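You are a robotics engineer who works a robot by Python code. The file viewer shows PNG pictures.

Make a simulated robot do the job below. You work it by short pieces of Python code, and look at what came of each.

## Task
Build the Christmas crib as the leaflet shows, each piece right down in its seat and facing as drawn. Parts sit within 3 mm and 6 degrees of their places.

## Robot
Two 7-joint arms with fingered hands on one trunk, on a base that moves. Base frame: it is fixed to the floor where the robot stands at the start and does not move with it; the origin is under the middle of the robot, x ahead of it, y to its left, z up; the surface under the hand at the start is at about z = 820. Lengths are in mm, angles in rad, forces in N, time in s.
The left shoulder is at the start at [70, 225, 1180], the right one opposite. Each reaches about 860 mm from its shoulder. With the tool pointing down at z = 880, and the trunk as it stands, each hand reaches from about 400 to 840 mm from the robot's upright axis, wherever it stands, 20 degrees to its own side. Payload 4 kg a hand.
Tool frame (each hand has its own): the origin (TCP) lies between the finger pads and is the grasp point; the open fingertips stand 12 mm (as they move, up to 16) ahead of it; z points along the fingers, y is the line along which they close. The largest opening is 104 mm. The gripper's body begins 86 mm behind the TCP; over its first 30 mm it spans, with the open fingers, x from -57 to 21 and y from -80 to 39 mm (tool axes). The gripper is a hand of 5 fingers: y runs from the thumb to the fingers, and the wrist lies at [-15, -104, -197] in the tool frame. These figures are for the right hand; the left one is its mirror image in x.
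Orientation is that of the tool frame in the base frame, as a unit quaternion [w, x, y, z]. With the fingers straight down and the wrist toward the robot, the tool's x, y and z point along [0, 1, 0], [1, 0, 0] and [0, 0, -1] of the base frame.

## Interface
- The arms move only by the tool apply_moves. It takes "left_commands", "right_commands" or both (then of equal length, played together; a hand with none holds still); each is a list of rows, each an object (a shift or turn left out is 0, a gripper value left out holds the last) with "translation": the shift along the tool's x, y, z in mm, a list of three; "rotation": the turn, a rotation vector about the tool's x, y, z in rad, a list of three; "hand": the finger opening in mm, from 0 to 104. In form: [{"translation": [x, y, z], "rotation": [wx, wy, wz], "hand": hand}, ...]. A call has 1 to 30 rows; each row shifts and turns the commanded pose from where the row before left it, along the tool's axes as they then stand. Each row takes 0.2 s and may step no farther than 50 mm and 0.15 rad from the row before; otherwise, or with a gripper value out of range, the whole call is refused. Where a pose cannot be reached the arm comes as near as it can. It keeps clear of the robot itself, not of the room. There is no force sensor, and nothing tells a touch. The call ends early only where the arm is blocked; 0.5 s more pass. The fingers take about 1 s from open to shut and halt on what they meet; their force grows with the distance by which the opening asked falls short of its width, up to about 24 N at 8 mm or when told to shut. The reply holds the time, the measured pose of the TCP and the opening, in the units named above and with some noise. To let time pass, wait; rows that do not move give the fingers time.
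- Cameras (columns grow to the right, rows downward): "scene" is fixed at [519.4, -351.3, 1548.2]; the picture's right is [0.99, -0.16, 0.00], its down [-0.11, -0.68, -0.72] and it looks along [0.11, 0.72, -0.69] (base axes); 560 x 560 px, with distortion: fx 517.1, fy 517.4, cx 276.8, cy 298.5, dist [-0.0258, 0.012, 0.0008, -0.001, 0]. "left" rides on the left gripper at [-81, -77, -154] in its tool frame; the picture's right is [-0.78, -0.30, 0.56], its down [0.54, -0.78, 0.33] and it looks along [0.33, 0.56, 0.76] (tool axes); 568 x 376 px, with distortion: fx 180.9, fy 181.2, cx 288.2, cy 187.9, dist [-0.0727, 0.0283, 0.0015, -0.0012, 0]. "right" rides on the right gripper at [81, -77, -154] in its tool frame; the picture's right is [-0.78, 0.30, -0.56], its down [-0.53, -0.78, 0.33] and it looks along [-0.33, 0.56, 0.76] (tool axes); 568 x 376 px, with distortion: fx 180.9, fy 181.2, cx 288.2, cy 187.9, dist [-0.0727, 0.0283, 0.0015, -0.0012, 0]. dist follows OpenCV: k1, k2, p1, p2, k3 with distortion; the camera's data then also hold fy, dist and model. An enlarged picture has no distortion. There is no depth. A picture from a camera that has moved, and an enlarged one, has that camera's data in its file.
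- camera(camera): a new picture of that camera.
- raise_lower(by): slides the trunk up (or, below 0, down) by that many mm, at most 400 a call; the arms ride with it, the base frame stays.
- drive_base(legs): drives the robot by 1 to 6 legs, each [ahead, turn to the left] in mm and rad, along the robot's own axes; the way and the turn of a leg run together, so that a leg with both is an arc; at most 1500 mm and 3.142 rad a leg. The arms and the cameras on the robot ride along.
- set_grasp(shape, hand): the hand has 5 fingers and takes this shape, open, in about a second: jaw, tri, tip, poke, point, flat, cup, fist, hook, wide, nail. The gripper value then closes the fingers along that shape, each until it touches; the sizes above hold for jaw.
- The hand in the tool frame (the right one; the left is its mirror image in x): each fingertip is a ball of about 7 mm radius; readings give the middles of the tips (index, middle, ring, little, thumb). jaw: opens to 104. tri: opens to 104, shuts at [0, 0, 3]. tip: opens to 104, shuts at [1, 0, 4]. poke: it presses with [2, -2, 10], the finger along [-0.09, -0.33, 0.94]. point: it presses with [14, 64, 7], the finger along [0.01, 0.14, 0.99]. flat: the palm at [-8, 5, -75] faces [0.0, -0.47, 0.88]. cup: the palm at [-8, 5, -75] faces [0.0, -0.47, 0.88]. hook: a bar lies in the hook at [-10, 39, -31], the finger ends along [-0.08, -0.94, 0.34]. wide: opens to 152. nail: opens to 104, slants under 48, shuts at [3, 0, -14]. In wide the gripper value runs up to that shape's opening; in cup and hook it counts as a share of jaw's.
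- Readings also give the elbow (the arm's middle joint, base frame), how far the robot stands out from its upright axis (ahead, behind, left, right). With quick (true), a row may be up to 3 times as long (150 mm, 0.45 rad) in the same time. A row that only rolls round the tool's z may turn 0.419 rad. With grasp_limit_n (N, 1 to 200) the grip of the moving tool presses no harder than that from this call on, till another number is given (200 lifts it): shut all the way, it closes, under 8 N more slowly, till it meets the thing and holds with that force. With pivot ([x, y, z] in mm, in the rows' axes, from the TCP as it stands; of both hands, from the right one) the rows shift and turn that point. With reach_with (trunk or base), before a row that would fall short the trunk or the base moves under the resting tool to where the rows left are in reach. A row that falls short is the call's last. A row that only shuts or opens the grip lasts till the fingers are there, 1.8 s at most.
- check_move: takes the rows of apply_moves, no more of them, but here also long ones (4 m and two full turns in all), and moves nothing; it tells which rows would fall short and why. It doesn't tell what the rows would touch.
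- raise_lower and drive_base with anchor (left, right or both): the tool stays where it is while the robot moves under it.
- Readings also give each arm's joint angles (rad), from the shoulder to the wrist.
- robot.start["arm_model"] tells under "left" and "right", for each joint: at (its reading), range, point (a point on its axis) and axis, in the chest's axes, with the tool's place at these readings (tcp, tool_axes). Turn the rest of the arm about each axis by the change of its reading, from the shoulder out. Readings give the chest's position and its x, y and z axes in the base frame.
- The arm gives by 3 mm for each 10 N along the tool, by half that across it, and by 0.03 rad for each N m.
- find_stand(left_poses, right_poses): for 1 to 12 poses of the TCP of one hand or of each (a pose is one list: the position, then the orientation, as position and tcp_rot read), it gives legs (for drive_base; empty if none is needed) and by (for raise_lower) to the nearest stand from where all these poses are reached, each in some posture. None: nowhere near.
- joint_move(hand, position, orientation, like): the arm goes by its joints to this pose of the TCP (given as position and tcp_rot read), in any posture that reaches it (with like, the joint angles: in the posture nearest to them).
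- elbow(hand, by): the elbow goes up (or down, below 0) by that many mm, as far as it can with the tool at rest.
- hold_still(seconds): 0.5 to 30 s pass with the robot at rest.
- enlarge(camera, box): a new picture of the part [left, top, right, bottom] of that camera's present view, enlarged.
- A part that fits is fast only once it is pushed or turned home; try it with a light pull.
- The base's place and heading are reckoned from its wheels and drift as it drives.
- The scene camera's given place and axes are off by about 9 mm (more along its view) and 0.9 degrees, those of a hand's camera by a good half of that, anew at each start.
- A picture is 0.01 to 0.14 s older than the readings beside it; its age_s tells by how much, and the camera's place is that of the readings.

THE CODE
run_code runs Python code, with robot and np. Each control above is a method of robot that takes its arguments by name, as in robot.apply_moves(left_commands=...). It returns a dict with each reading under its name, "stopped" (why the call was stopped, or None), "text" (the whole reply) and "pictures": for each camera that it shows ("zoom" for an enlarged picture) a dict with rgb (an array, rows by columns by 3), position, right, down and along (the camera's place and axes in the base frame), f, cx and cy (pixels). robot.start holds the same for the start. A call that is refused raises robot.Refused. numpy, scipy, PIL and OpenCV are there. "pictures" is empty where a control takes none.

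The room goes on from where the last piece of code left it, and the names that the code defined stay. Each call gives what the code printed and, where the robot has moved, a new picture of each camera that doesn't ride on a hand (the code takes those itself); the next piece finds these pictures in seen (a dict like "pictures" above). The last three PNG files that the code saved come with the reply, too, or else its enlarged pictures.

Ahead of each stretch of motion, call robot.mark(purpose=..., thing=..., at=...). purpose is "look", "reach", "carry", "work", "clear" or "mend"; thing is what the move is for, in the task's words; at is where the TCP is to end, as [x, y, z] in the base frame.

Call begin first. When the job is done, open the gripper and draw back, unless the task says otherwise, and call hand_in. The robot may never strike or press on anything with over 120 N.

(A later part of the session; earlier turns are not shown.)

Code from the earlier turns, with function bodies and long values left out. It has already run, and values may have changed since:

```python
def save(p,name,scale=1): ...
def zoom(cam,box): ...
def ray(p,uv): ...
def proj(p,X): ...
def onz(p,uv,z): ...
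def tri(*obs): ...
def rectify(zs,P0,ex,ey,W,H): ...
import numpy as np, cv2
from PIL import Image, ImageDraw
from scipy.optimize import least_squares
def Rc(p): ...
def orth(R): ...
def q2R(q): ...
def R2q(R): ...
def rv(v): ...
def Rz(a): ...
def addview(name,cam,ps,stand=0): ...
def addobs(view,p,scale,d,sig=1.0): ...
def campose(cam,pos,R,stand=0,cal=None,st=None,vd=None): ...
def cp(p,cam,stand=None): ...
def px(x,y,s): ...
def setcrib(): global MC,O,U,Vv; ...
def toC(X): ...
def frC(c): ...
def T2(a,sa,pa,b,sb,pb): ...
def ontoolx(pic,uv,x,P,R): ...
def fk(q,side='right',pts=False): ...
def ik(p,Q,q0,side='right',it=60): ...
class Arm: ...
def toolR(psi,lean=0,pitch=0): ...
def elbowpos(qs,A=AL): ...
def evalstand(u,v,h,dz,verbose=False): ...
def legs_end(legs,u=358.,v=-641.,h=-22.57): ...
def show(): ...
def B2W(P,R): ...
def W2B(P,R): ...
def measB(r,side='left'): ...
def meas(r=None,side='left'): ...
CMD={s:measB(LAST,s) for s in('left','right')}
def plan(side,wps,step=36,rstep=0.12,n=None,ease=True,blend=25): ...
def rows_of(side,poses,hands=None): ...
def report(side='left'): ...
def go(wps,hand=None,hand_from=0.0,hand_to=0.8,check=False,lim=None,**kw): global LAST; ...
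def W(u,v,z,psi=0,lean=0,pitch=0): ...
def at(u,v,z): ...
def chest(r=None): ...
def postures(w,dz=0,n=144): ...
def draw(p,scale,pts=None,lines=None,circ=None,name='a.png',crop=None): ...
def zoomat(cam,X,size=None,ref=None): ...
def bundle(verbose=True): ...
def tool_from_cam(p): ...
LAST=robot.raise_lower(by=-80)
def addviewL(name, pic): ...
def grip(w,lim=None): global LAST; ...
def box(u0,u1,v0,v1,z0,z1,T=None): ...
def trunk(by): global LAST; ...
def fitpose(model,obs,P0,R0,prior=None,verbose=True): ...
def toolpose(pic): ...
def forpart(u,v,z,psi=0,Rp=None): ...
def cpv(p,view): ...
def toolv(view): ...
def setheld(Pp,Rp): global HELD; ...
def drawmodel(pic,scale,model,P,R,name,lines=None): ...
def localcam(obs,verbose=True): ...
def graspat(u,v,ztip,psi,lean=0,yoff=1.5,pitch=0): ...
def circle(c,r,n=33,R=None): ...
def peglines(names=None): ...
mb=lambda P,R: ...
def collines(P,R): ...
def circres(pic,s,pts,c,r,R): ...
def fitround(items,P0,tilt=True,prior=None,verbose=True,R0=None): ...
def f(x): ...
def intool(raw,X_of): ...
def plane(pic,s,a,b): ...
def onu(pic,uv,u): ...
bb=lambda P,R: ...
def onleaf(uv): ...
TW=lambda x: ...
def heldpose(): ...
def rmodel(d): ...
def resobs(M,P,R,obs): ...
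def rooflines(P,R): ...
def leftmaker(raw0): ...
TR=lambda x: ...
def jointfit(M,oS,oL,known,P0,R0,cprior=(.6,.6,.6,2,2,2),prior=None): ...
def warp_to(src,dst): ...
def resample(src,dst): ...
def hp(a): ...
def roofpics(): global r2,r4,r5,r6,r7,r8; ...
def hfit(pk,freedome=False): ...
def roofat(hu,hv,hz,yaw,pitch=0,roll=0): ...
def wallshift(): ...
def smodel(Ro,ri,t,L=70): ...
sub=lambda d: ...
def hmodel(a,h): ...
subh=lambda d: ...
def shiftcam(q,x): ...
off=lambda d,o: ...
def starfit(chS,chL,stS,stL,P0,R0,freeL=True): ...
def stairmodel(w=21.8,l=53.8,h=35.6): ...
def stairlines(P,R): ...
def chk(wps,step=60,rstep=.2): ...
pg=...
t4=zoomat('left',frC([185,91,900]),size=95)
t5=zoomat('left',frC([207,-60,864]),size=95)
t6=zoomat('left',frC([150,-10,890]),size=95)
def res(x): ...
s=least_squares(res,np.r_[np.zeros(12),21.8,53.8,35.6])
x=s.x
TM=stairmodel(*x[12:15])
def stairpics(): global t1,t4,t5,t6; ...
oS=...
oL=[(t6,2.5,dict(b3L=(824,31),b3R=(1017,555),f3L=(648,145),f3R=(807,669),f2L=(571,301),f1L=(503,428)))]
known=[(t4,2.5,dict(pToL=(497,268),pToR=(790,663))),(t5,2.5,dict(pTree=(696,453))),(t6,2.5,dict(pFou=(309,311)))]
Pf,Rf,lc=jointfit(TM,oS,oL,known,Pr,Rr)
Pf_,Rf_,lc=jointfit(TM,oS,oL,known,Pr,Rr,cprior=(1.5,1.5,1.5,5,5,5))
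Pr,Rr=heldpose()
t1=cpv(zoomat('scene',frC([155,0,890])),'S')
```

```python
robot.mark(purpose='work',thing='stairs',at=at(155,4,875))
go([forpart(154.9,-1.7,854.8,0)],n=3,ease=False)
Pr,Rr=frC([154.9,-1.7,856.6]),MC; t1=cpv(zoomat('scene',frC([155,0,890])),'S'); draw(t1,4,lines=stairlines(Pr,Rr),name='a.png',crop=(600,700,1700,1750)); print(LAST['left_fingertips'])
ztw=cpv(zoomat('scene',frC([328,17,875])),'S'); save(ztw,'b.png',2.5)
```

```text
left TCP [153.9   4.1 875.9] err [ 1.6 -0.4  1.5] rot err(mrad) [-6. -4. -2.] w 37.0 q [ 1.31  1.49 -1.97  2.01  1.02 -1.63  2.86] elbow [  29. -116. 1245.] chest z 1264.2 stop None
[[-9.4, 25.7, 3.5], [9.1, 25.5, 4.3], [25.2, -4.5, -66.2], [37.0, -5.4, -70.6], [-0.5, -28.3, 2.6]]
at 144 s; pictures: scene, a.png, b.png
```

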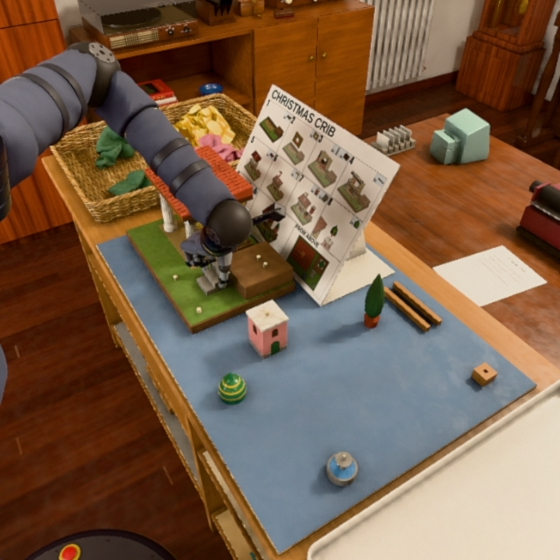

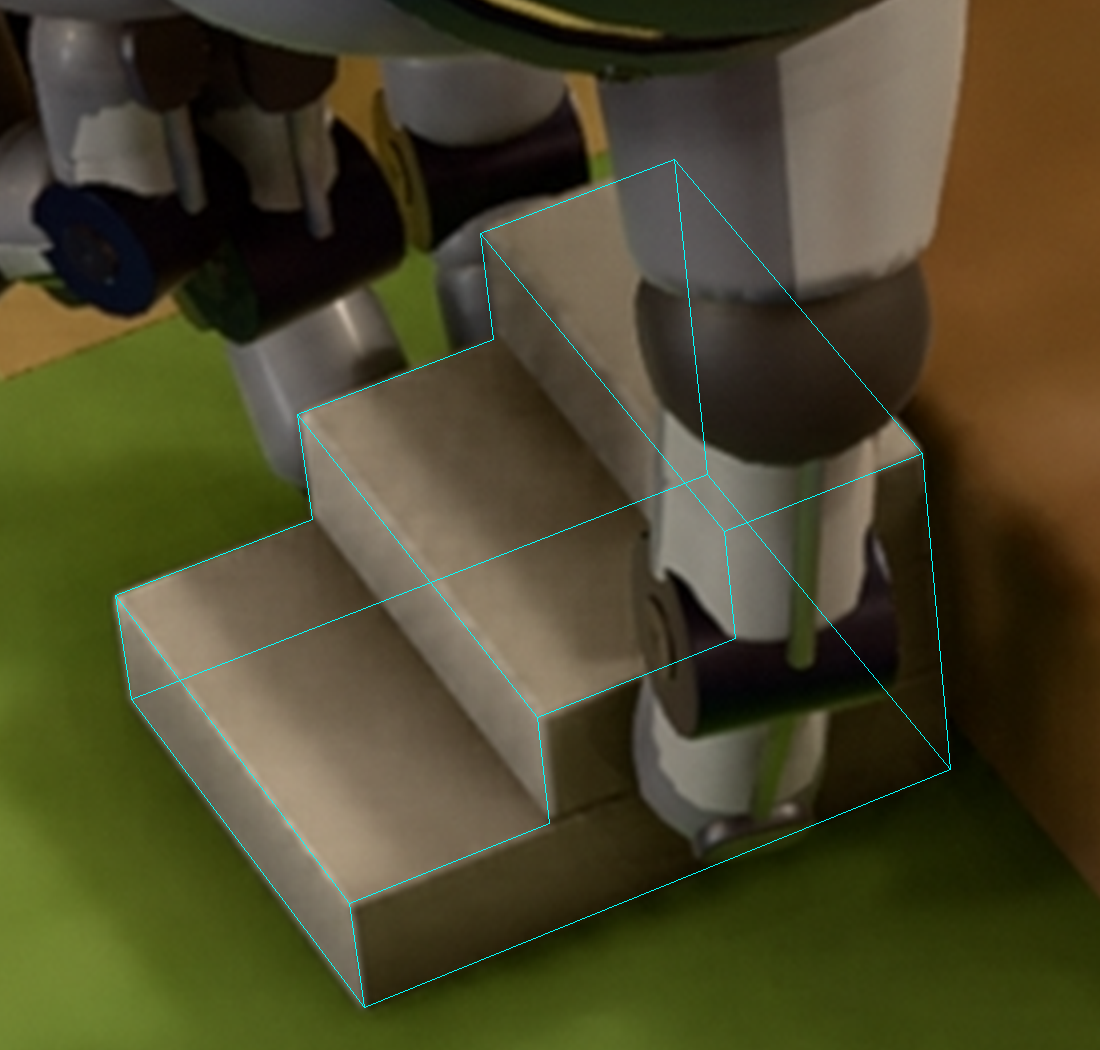

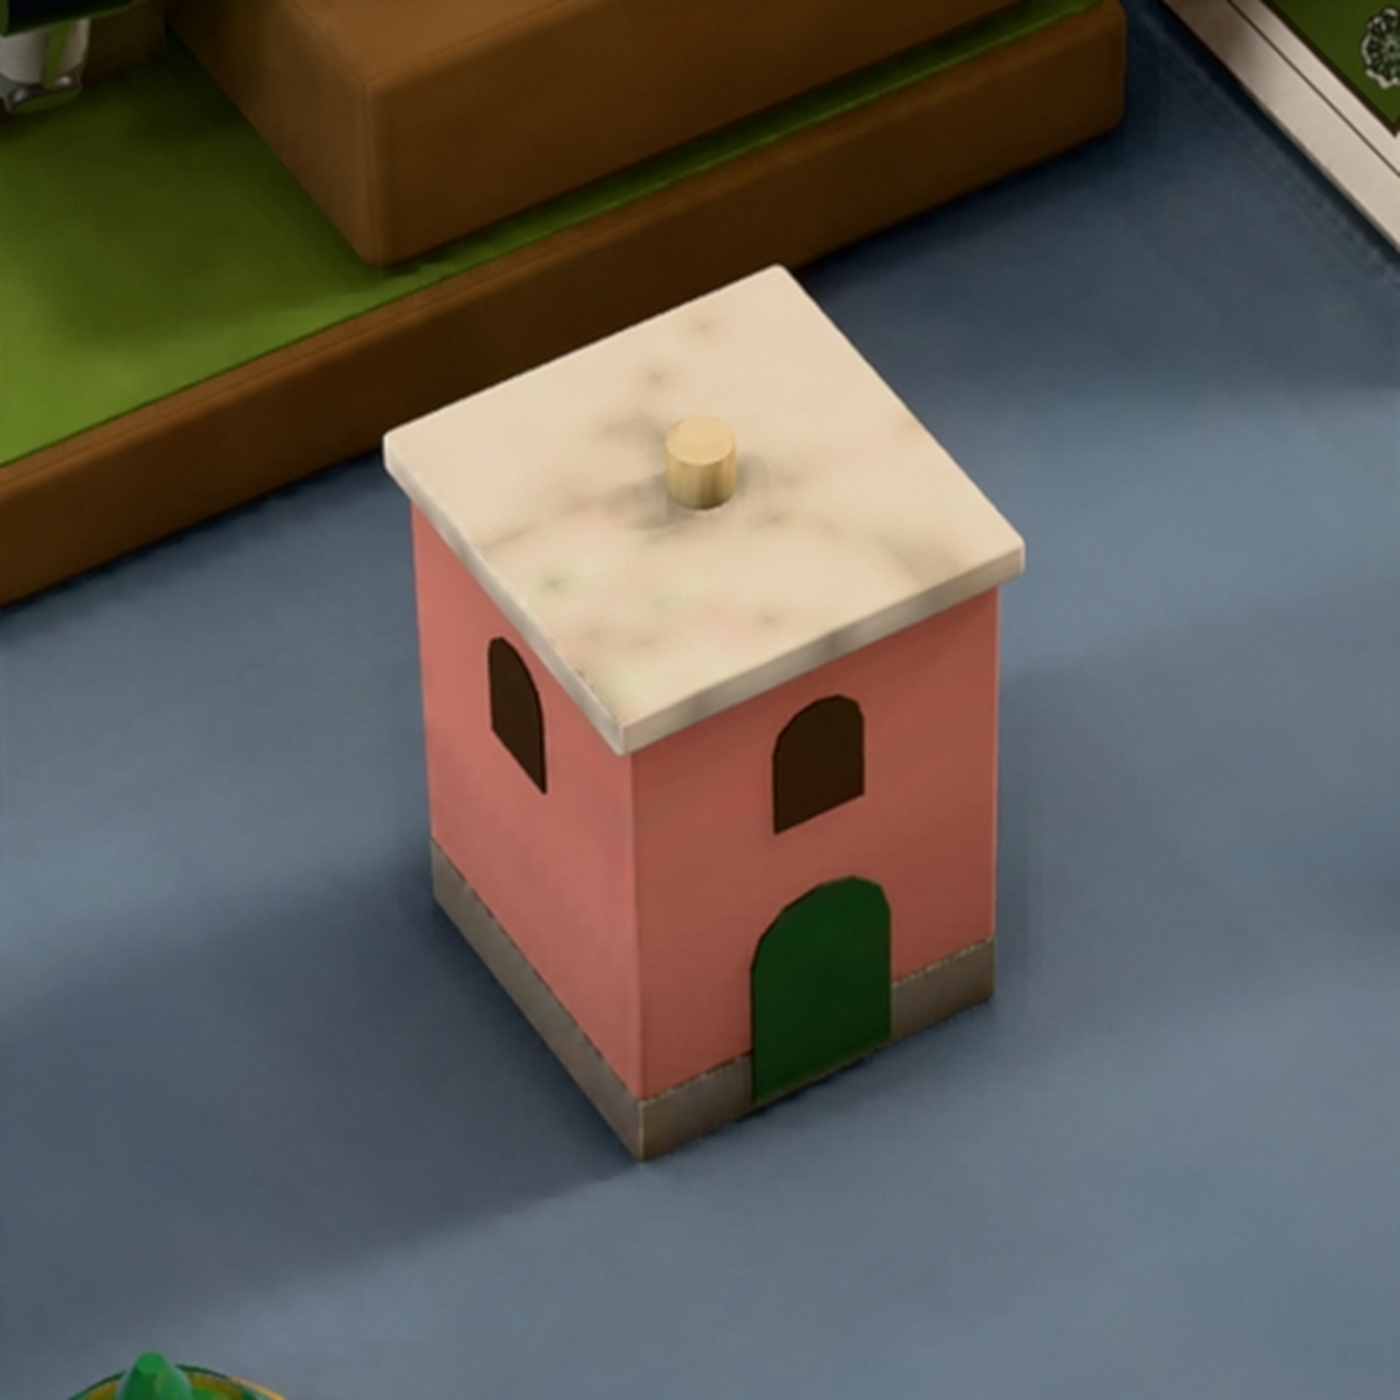

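```python
def towermodel(a=24,p=26.9,H=79.5,t=5,hp=87.6):
    # part frame: as finally placed, door toward -y
    M={'peg':(0,0,hp)}
    for k,(x_,y_) in dict(FL=(-1,-1),FR=(1,-1),BR=(1,1),BL=(-1,1)).items():
        M['b'+k]=(a*x_,a*y_,0); M['g'+k]=(a*x_,a*y_,10); M['t'+k]=(p*x_,p*y_,H); M['u'+k]=(p*x_,p*y_,H-t)
    return M
# now: door faces +u, so part yaw = +90: part FL -> crib (+,-), FR -> (+,+), BR -> (-,+), BL -> (-,-)
o=[(ztw,2.5,dict(tFL=(623,728),tFR=(1026,543),tBR=(779,261),tBL=(381,435),uFL=(623,757),uFR=(1025,571),bFL=(644,1163),bFR=(994,996),bBL=(433,898),gFL=(641,1104),gFR=(995,939),gBL=(431,841),peg=(700,434)))]
def res(x): return np.r_[resobs(towermodel(*x[:5]),frC([x[5],x[6],831.8]),MC@Rz(x[7]),o)]
s=least_squares(res,[24,26.9,79.5,5,87.6,328.4,17.4,np.pi/2]); x=s.x; print(np.round(x[:7],2),np.degrees(x[7]),np.round(s.fun,1))
TWM=towermodel(*x[:5]); Ptw=frC([x[5],x[6],831.8]); Rtw=MC@Rz(x[7])
print([j['range'] for j in robot.start['arm_model']['left']['joints']] if 'joints' in robot.start['arm_model']['left'] else robot.start['arm_model']['left'].keys())
Pc,Rc0=B2W(*CMD['left']); tw=toC(Ptw)
for ln in (0,-8,8):
    wps=[(Pc+[0,0,32],Rc0),W(200,8,935,90),W(290,15,952,90,ln),graspat(tw[0],tw[1],936,90,ln),graspat(tw[0],tw[1],892,90,ln),graspat(tw[0],tw[1],975,90,ln),graspat(184.3,91,970,0,ln),graspat(184.3,91,952,0,ln)]
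    chk(wps,step=40,rstep=.15)
```

```text
[ 24.72  26.88  79.28   4.94  88.06 328.59  17.45] 90.3341462157548 [-0.3 -0.1  0.1 -0.2 -0.1  0.2  0.   0.1 -0.2  0.   0.1 -0.  -0.1 -0.
  0.  -0.4  0.3 -0.2  0.   0.5  0.  -0.1  0.1  0.1  0.  -0. ]
dict_keys(['at', 'range', 'point', 'axis', 'slides', 'tcp', 'tool_axes'])
20 left hand would fall short: row 6 (row 6: joint 6, 7 at its end (1 is at the shoulder); short by 32.0 mm and 0.0 rad; another posture of the arm reaches the last pose; with reach_with the robot looks for a place from which the rows are in reach)
left fingertips at the last pose, as now bent (base frame): [[633.0, 444.0, 950.0], [626.0, 461.0, 950.0], [591.0, 463.0, 1019.0], [585.0, 474.0, 1025.0], [579.0, 431.0, 951.0]]
20 left hand would fall short: row 4, 5, 6 (row 4: joint 6, 7 at its end (1 is at the shoulder); short by 4.0 mm and 0.0 rad; another posture of the arm reaches the last pose; with reach_with the robot looks for a place from which the rows are in reach)
left fingertips at the last pose, as now bent (base frame): [[633.0, 444.0, 952.0], [626.0, 461.0, 949.0], [587.0, 472.0, 1016.0], [582.0, 483.0, 1020.0], [579.0, 431.0, 952.0]]
20 every row is in reach
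left fingertips at the last pose, as now bent (base frame): [[633.0, 444.0, 950.0], [626.0, 460.0, 952.0], [595.0, 454.0, 1023.0], [590.0, 464.0, 1031.0], [580.0, 431.0, 952.0]]
at 144 s; pictures: scene
```

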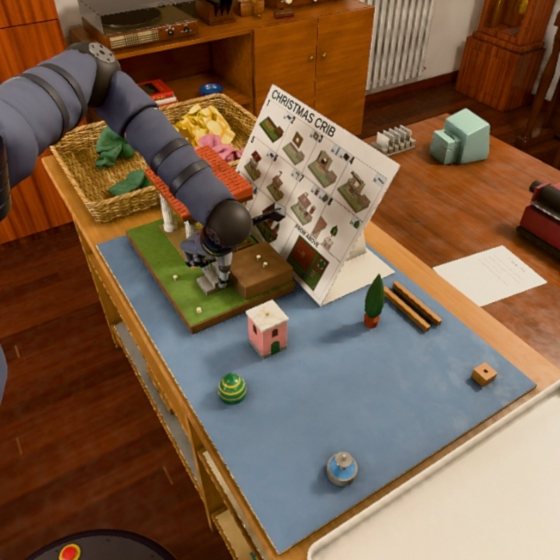

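```python
rg=np.array(robot.start['arm_model']['left']['range']); print(np.round(rg,2).tolist())
q0=np.array(LAST['left_joint angles'])
def margin(w,qref=None):
    qs,D,E=postures(w); 
    if qs is None: return None
    qref=q0 if qref is None else qref
    qq=qref+((qs-qref+np.pi)%(2*np.pi)-np.pi); m=np.minimum(qq-rg[:,0],rg[:,1]-qq).min(1); near=np.abs(qq-qref).max(1)<1.3
    if not near.any(): return 'far'
    i=np.where(near,m,-9).argmax(); return round(m[i],2),np.round(qq[i],2).tolist(),np.round(E[i]).tolist()
for ln in (0,8,14,20):
    for nm,w in (('mid',W(290,15,952,90,ln)),('hover',graspat(tw[0],tw[1],936,90,ln)),('pick',graspat(tw[0],tw[1],892,90,ln)),('lift',graspat(tw[0]-5,tw[1]+5,975,80,ln))):
        print(ln,nm,margin(w))
```

```text
[[-1.15, 2.97], [-0.4, 2.57], [-2.57, 2.57], [0.03, 2.51], [-2.86, 2.86], [-2.01, 2.01], [-3.0, 3.0]]
0 mid (np.float64(0.0), [1.22, 1.21, -1.54, 2.03, 1.24, -2.0, 3.0], [97.0, -59.0, 1219.0])
0 hover (np.float64(-0.04), [1.13, 1.09, -1.44, 1.95, 1.22, -2.05, 3.04], [130.0, -46.0, 1193.0])
0 pick (np.float64(-0.01), [0.95, 1.04, -1.35, 1.89, 1.1, -2.01, 3.01], [134.0, -53.0, 1162.0])
0 lift (np.float64(0.07), [1.63, 1.12, -1.94, 2.05, 1.32, -1.91, 2.94], [127.0, -38.0, 1267.0])
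8 mid (np.float64(0.1), [1.55, 1.17, -1.91, 1.93, 1.42, -1.89, 2.91], [111.0, -47.0, 1254.0])
8 hover (np.float64(0.06), [1.38, 1.07, -1.73, 1.85, 1.41, -1.94, 2.94], [141.0, -34.0, 1228.0])
8 pick (np.float64(0.07), [1.2, 1.04, -1.62, 1.79, 1.3, -1.91, 2.93], [146.0, -37.0, 1196.0])
8 lift (np.float64(0.18), [1.83, 1.04, -2.19, 1.95, 1.49, -1.82, 2.82], [146.0, -31.0, 1300.0])
14 mid (np.float64(0.19), [1.87, 1.06, -2.34, 1.85, 1.62, -1.73, 2.81], [139.0, -35.0, 1303.0])
14 hover (np.float64(0.16), [1.86, 0.91, -2.39, 1.77, 1.71, -1.64, 2.84], [186.0, -19.0, 1311.0])
14 pick (np.float64(0.16), [1.75, 0.86, -2.4, 1.71, 1.69, -1.55, 2.84], [202.0, -12.0, 1291.0])
14 lift (np.float64(0.24), [1.91, 0.98, -2.31, 1.87, 1.61, -1.77, 2.72], [163.0, -27.0, 1318.0])
20 mid (np.float64(0.24), [1.84, 1.04, -2.33, 1.77, 1.69, -1.75, 2.7], [146.0, -32.0, 1300.0])
20 hover (np.float64(0.27), [1.76, 0.93, -2.26, 1.69, 1.73, -1.74, 2.73], [181.0, -18.0, 1291.0])
20 pick (np.float64(0.28), [1.66, 0.89, -2.28, 1.62, 1.71, -1.64, 2.73], [197.0, -13.0, 1271.0])
20 lift (np.float64(0.21), [1.92, 0.93, -2.35, 1.78, 1.7, -1.77, 2.61], [177.0, -23.0, 1322.0])
at 144 s; pictures: none, as the robot has not moved
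```

```python
LN=14
Pc,Rc0=B2W(*CMD['left']); c0=toC(Pc)
robot.mark(purpose='clear',thing='stairs',at=at(c0[0],c0[1],c0[2]+32))
grip(51)
wps=[(Pc+[0,0,33],Rc0),W(200,6,932,90,6),W(290,15,952,90,LN),graspat(tw[0]-1.5,tw[1]+1,937,90.3,LN,yoff=1.2)]
t=go(wps,check=True,step=30,blend=12); print(t[:200])
if t.startswith('every'):
    robot.mark(purpose='reach',thing='tower',at=at(tw[0],tw[1],894))
    go(wps,step=30,blend=12,hand=66,hand_from=0.45,hand_to=0.85)
    def towerlines(P,R):
        T=lambda k:P+R@np.array(TWM[k],float); C=['FL','FR','BR','BL','FL']
        return [[T('t'+k) for k in C],[T('b'+k) for k in C]]+[[T('b'+k),T('b'+k)+R@[0,0,74]] for k in C[:4]]+[circle(T('peg'),2.5,R=R)]
    t1=cpv(zoomat('scene',frC([328,17,890])),'S'); draw(t1,2.5,lines=towerlines(Ptw,Rtw),name='a.png')
    t2=zoomat('left',frC([328,17,890]),size=170); draw(t2,2.5,lines=towerlines(Ptw,Rtw),name='b.png')
```

```text
left TCP [154.4   3.5 873.7] err [ 2.1 -1.  -0.7] rot err(mrad) [-5. -2. -1.] w 50.7 q [ 1.3   1.49 -1.97  2.01  1.02 -1.63  2.86] elbow [  29. -116. 1245.] chest z 1264.2 stop None
[[-8.6, 33.2, 3.8], [8.6, 33.1, 4.2], [25.1, -6.6, -56.7], [36.2, -8.4, -64.1], [0.1, -34.2, 3.3]]
every row is in reach
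left fingertips at the last pose, as now bent (base frame): [[587.0, 317.0, 934.0], [571.0, 310.0, 938.0], [586.0, 273.0, 1001.0], [578.0, 268.0, 1011.0], [606.0, 252.0, 937.0]]
left TCP [327.7  16.9 939.2] err [ 1.8 -2.4 -1.4] rot err(mrad) [-3.  1. -8.] w 64.9 q [ 1.48  1.04 -1.85  1.78  1.52 -1.91  2.85] elbow [ 146.  -28. 1241.] chest z 1262.3 stop None
at 148 s; pictures: scene, a.png, b.png
```

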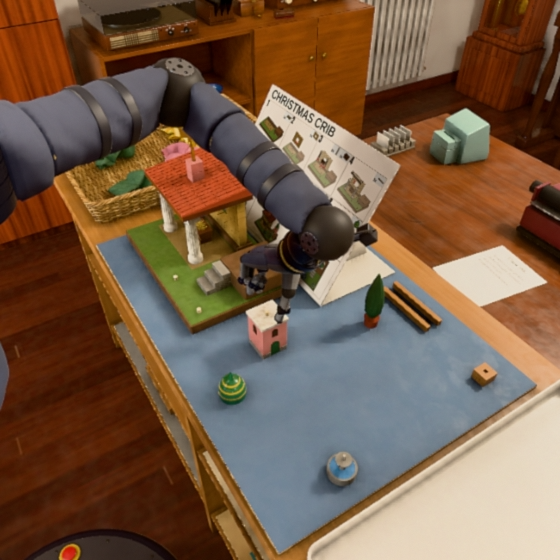

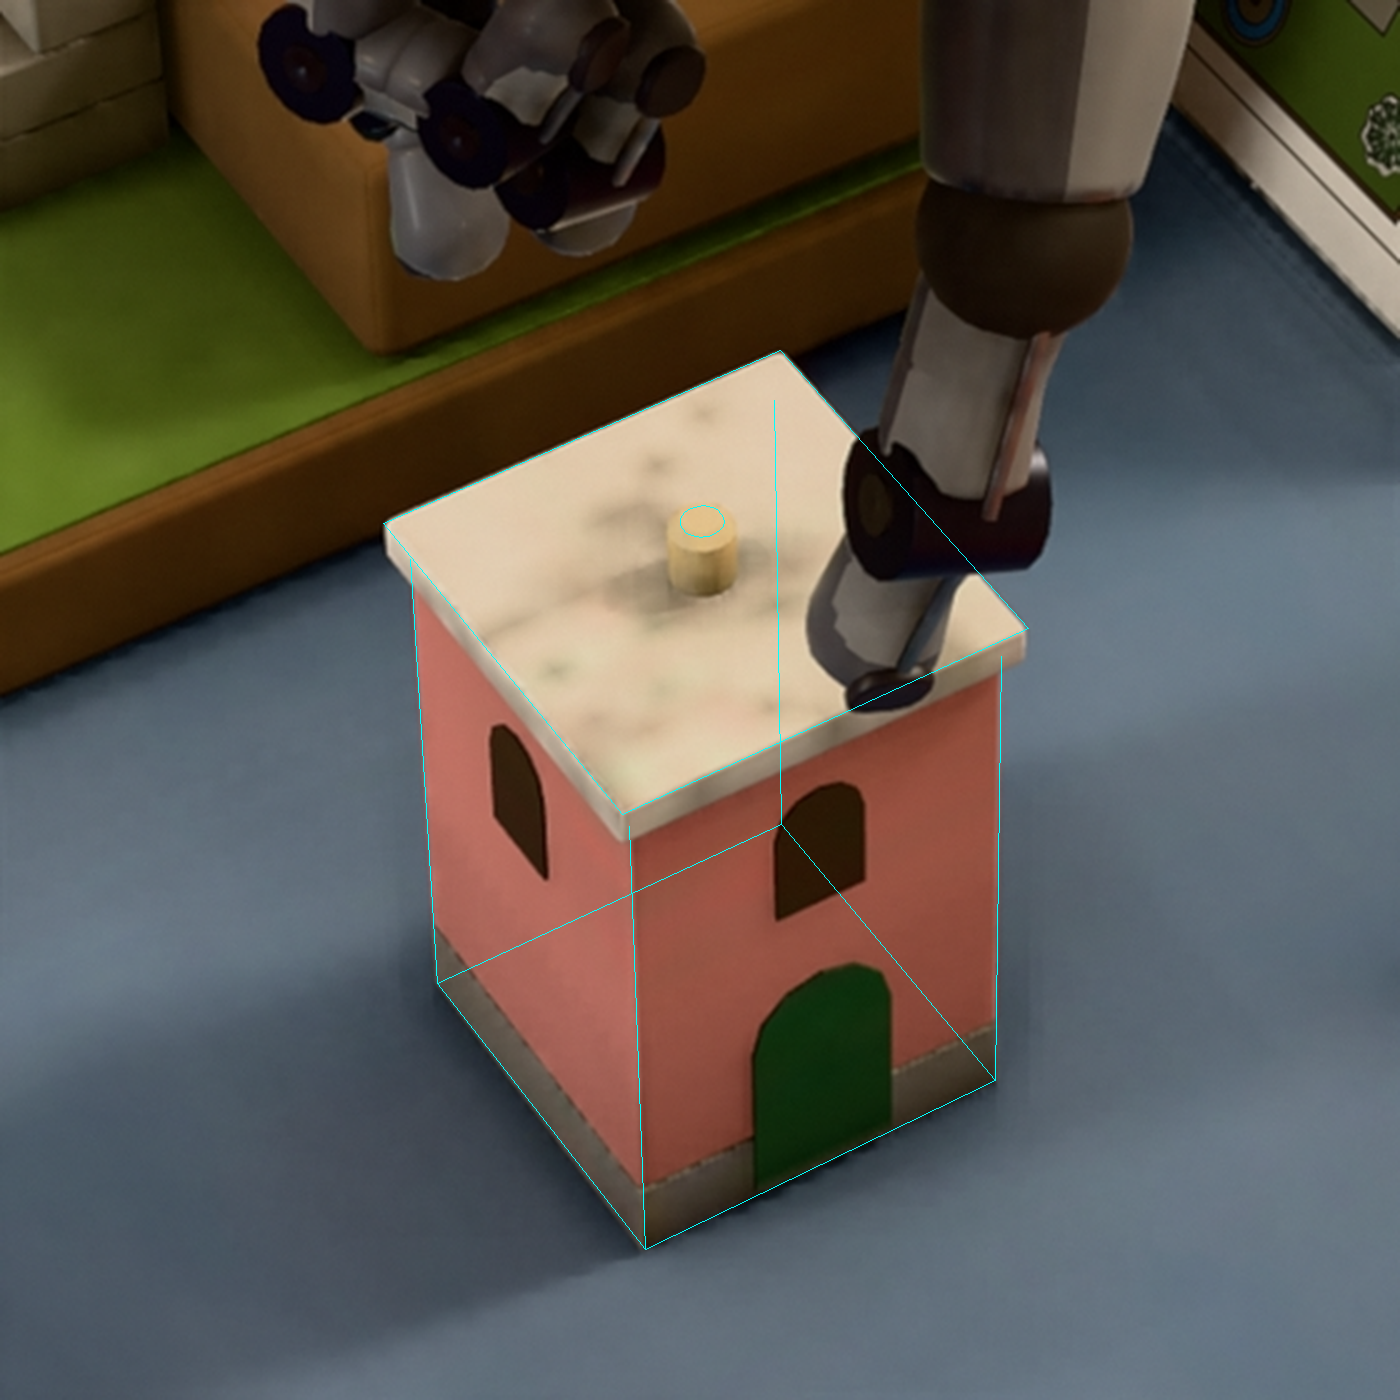

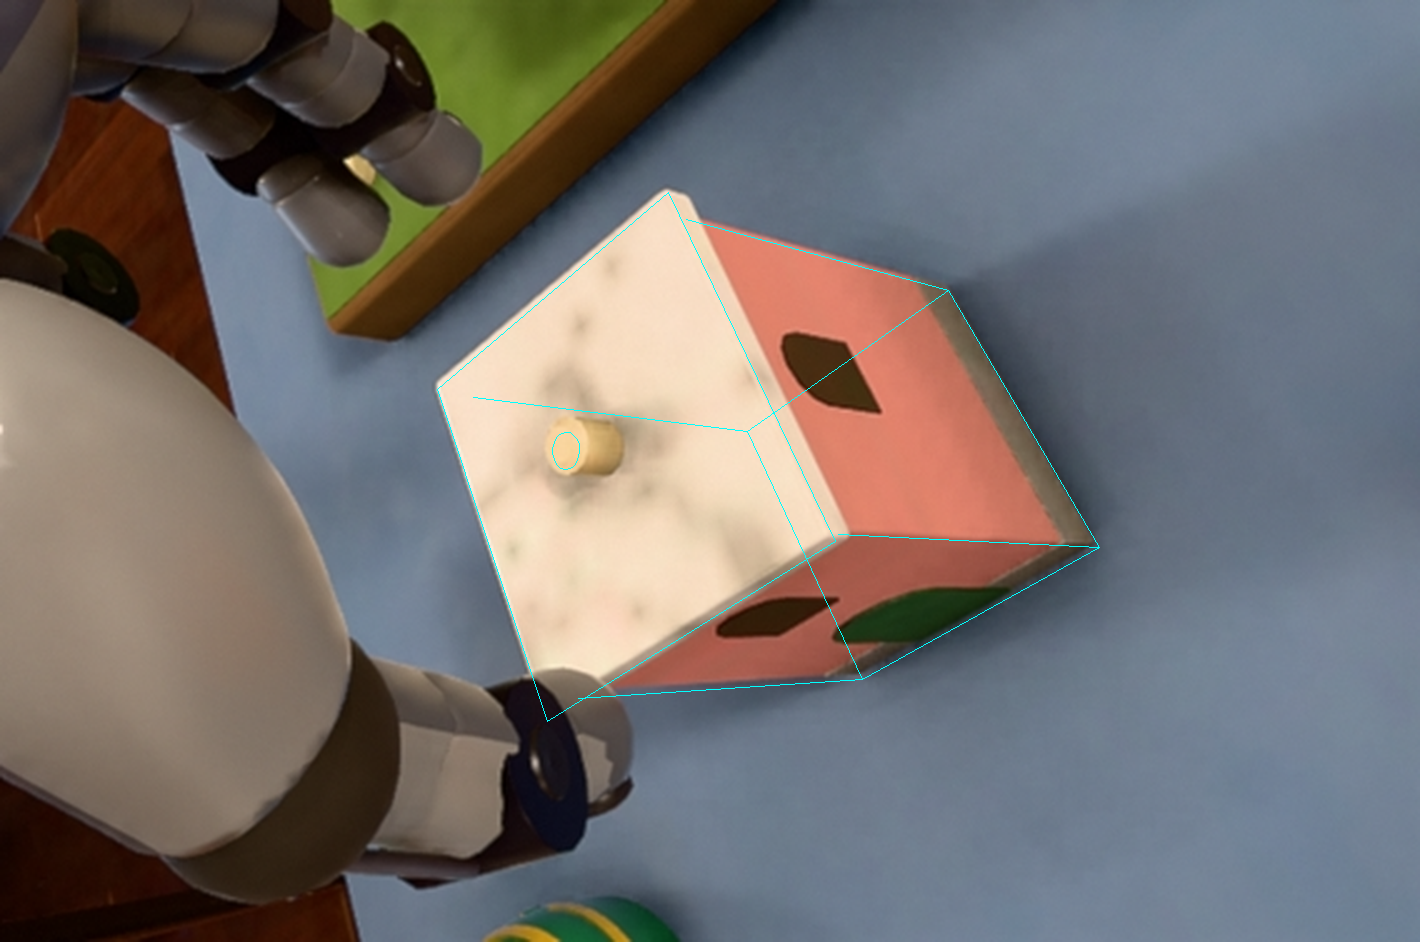

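```python
go([graspat(tw[0]-1.7,tw[1]+1.6,900.3,90.5,LN,yoff=1.2)],step=13)
grip(0,16)
t1=cpv(zoomat('scene',frC([328,17,890])),'S'); draw(t1,2.5,lines=towerlines(Ptw,Rtw),name='a.png')
t2=zoomat('left',frC([328,17,885]),size=170); draw(t2,2.5,lines=towerlines(Ptw,Rtw),name='b.png')
```

```text
left TCP [327.2  17.4 903.9] err [ 1.5 -2.5  0. ] rot err(mrad) [-3.  2. -3.] w 64.9 q [ 1.41  1.01 -1.87  1.73  1.48 -1.84  2.85] elbow [ 155.  -26. 1223.] chest z 1262.3 stop None
left TCP [327.3  17.5 903.4] err [ 1.6 -2.4 -0.5] rot err(mrad) [-3.  2. -3.] w 47.9 q [ 1.41  1.01 -1.87  1.72  1.48 -1.84  2.85] elbow [ 158.  -27. 1225.] chest z 1262.3 stop None
[[-9.3, 28.9, 3.5], [8.8, 30.1, 4.3], [24.9, -7.4, -55.4], [36.9, -7.7, -61.6], [0.1, -34.0, 3.3]]
at 150 s; pictures: scene, a.png, b.png
```

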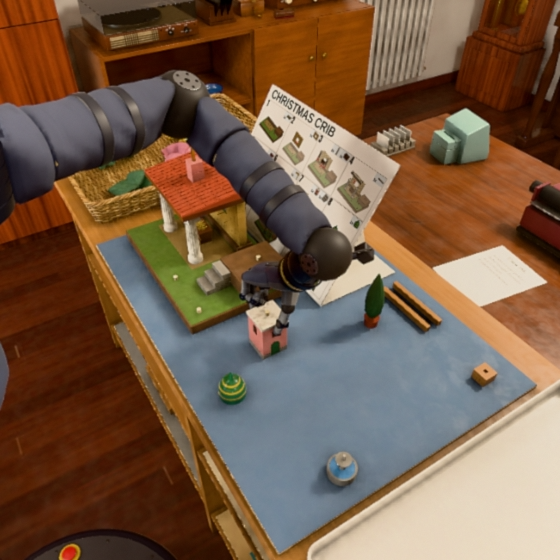

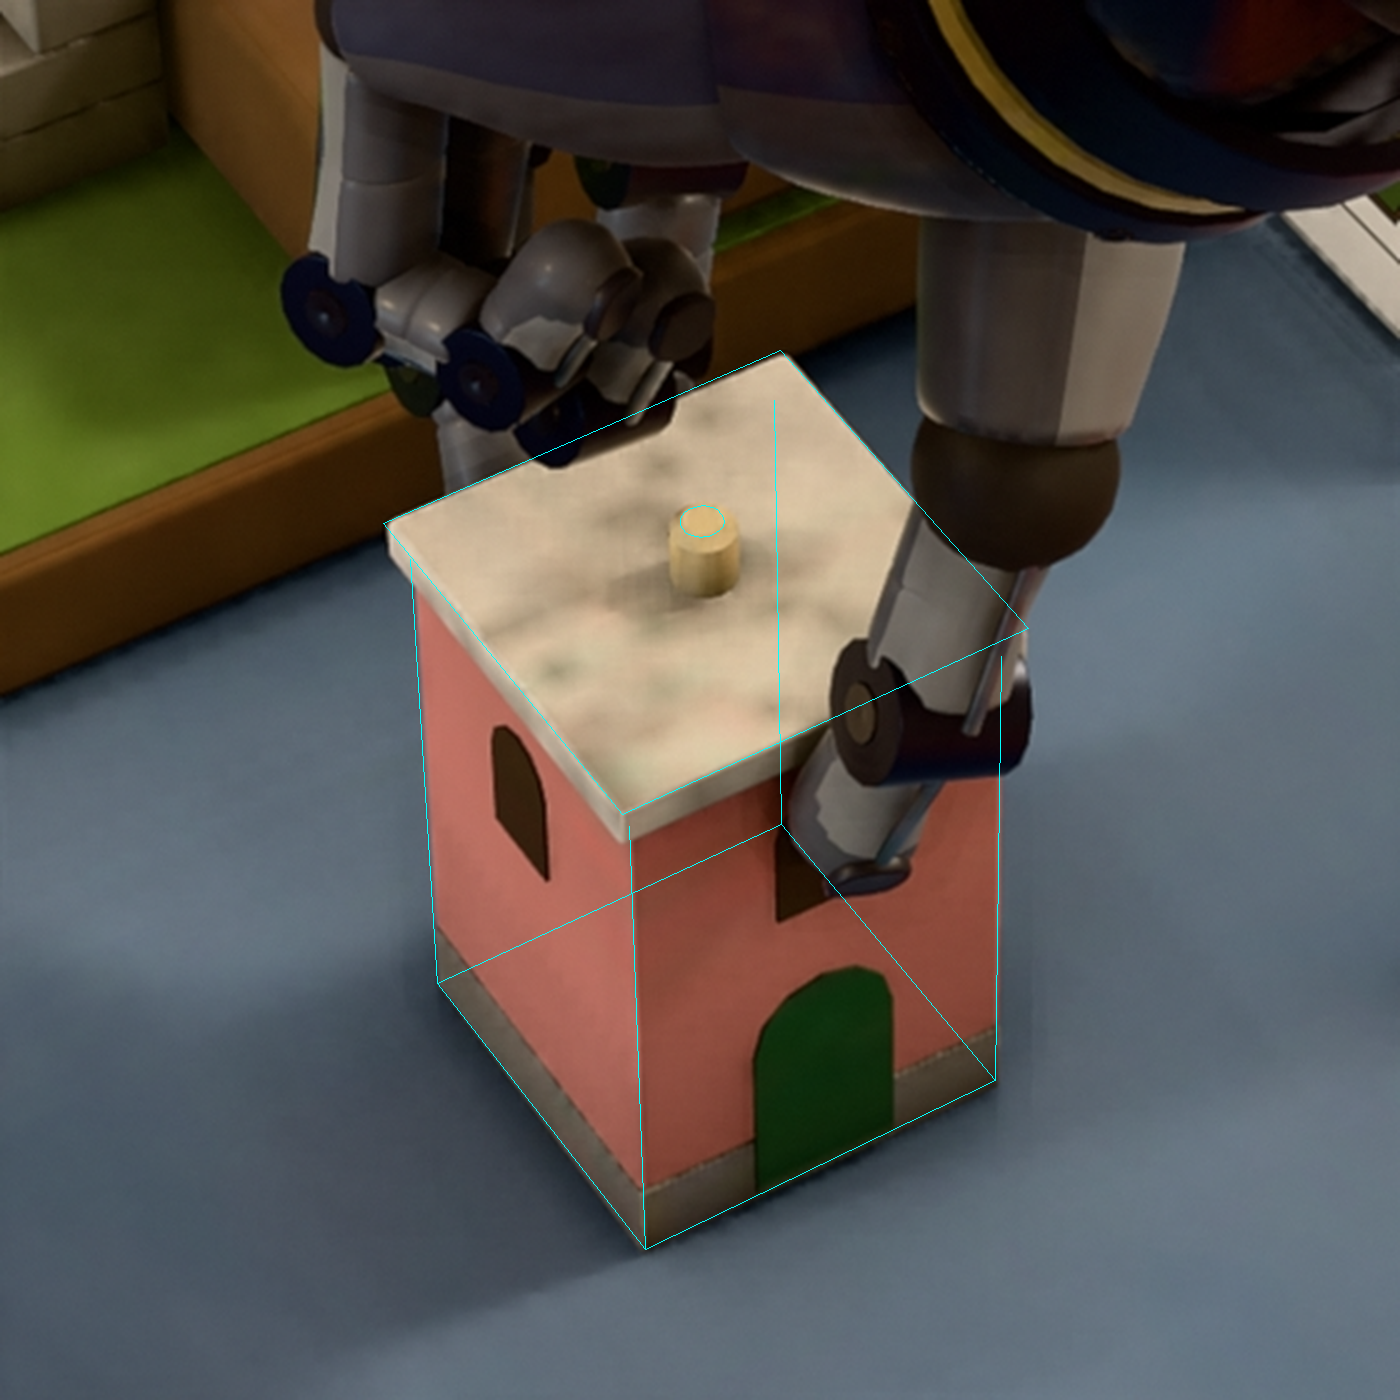

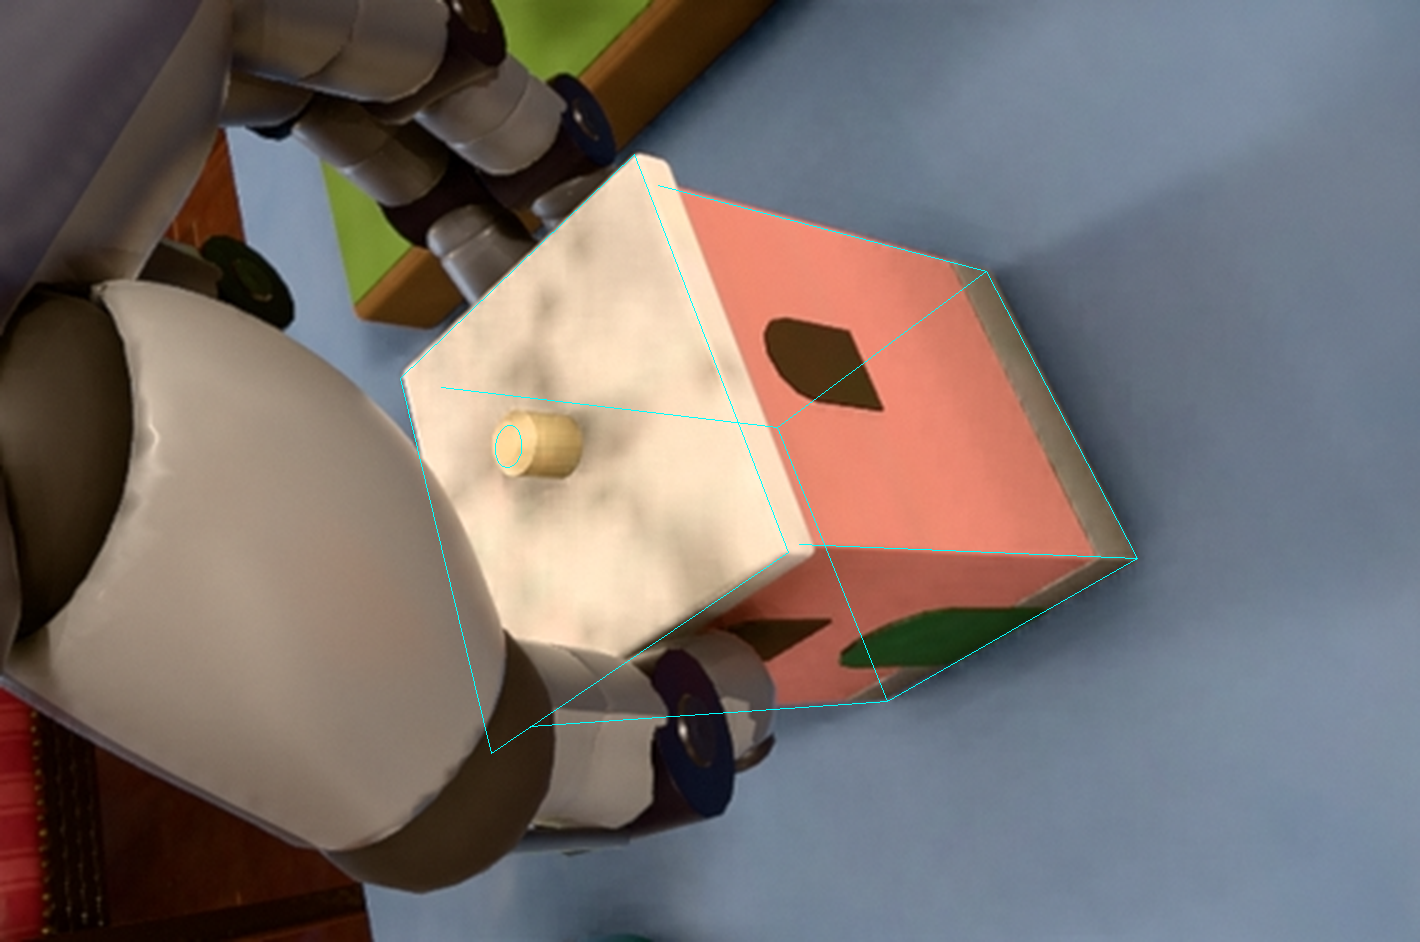

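```python
setheld(Ptw+MC@[0.3,0.1,0],Rtw)
wps=[forpart(328.6,18,882,88),forpart(285,55,922,50),forpart(200,88,921,4),forpart(184.3,91,910,0)]
t=go(wps,check=True,step=30,blend=15); print(t[:100])
if t.startswith('every'):
    robot.mark(purpose='carry',thing='tower',at=at(184,92,964))
    go(wps,step=30,blend=15)
    Pr,Rr=heldpose()
    t1=cpv(zoomat('scene',frC([184,91,945])),'S'); draw(t1,2.5,lines=towerlines(Pr,Rr)+pg,name='a.png')
    t2=zoomat('left',frC([184,85,945]),size=170); draw(t2,2.5,lines=towerlines(Pr,Rr)+pg,name='b.png')
    t3=cp(robot.camera(camera='left')['pictures']['left'],'left'); draw(t3,2.5,lines=pg,name='c.png')
```

```text
every row is in reach
left fingertips at the last pose, as now bent (base frame): [[637.0, 445.0, 97
left TCP [187.4  92.7 981.6] err [ 0.7 -1.5 -0.5] rot err(mrad) [ 2. -0. -4.] w 43.4 q [ 1.65  1.78 -1.94  2.16  0.68 -1.23  1.13] elbow [ -26. -193. 1249.] chest z 1261.9 stop None
at 154 s; pictures: scene, a.png, b.png, c.png
```

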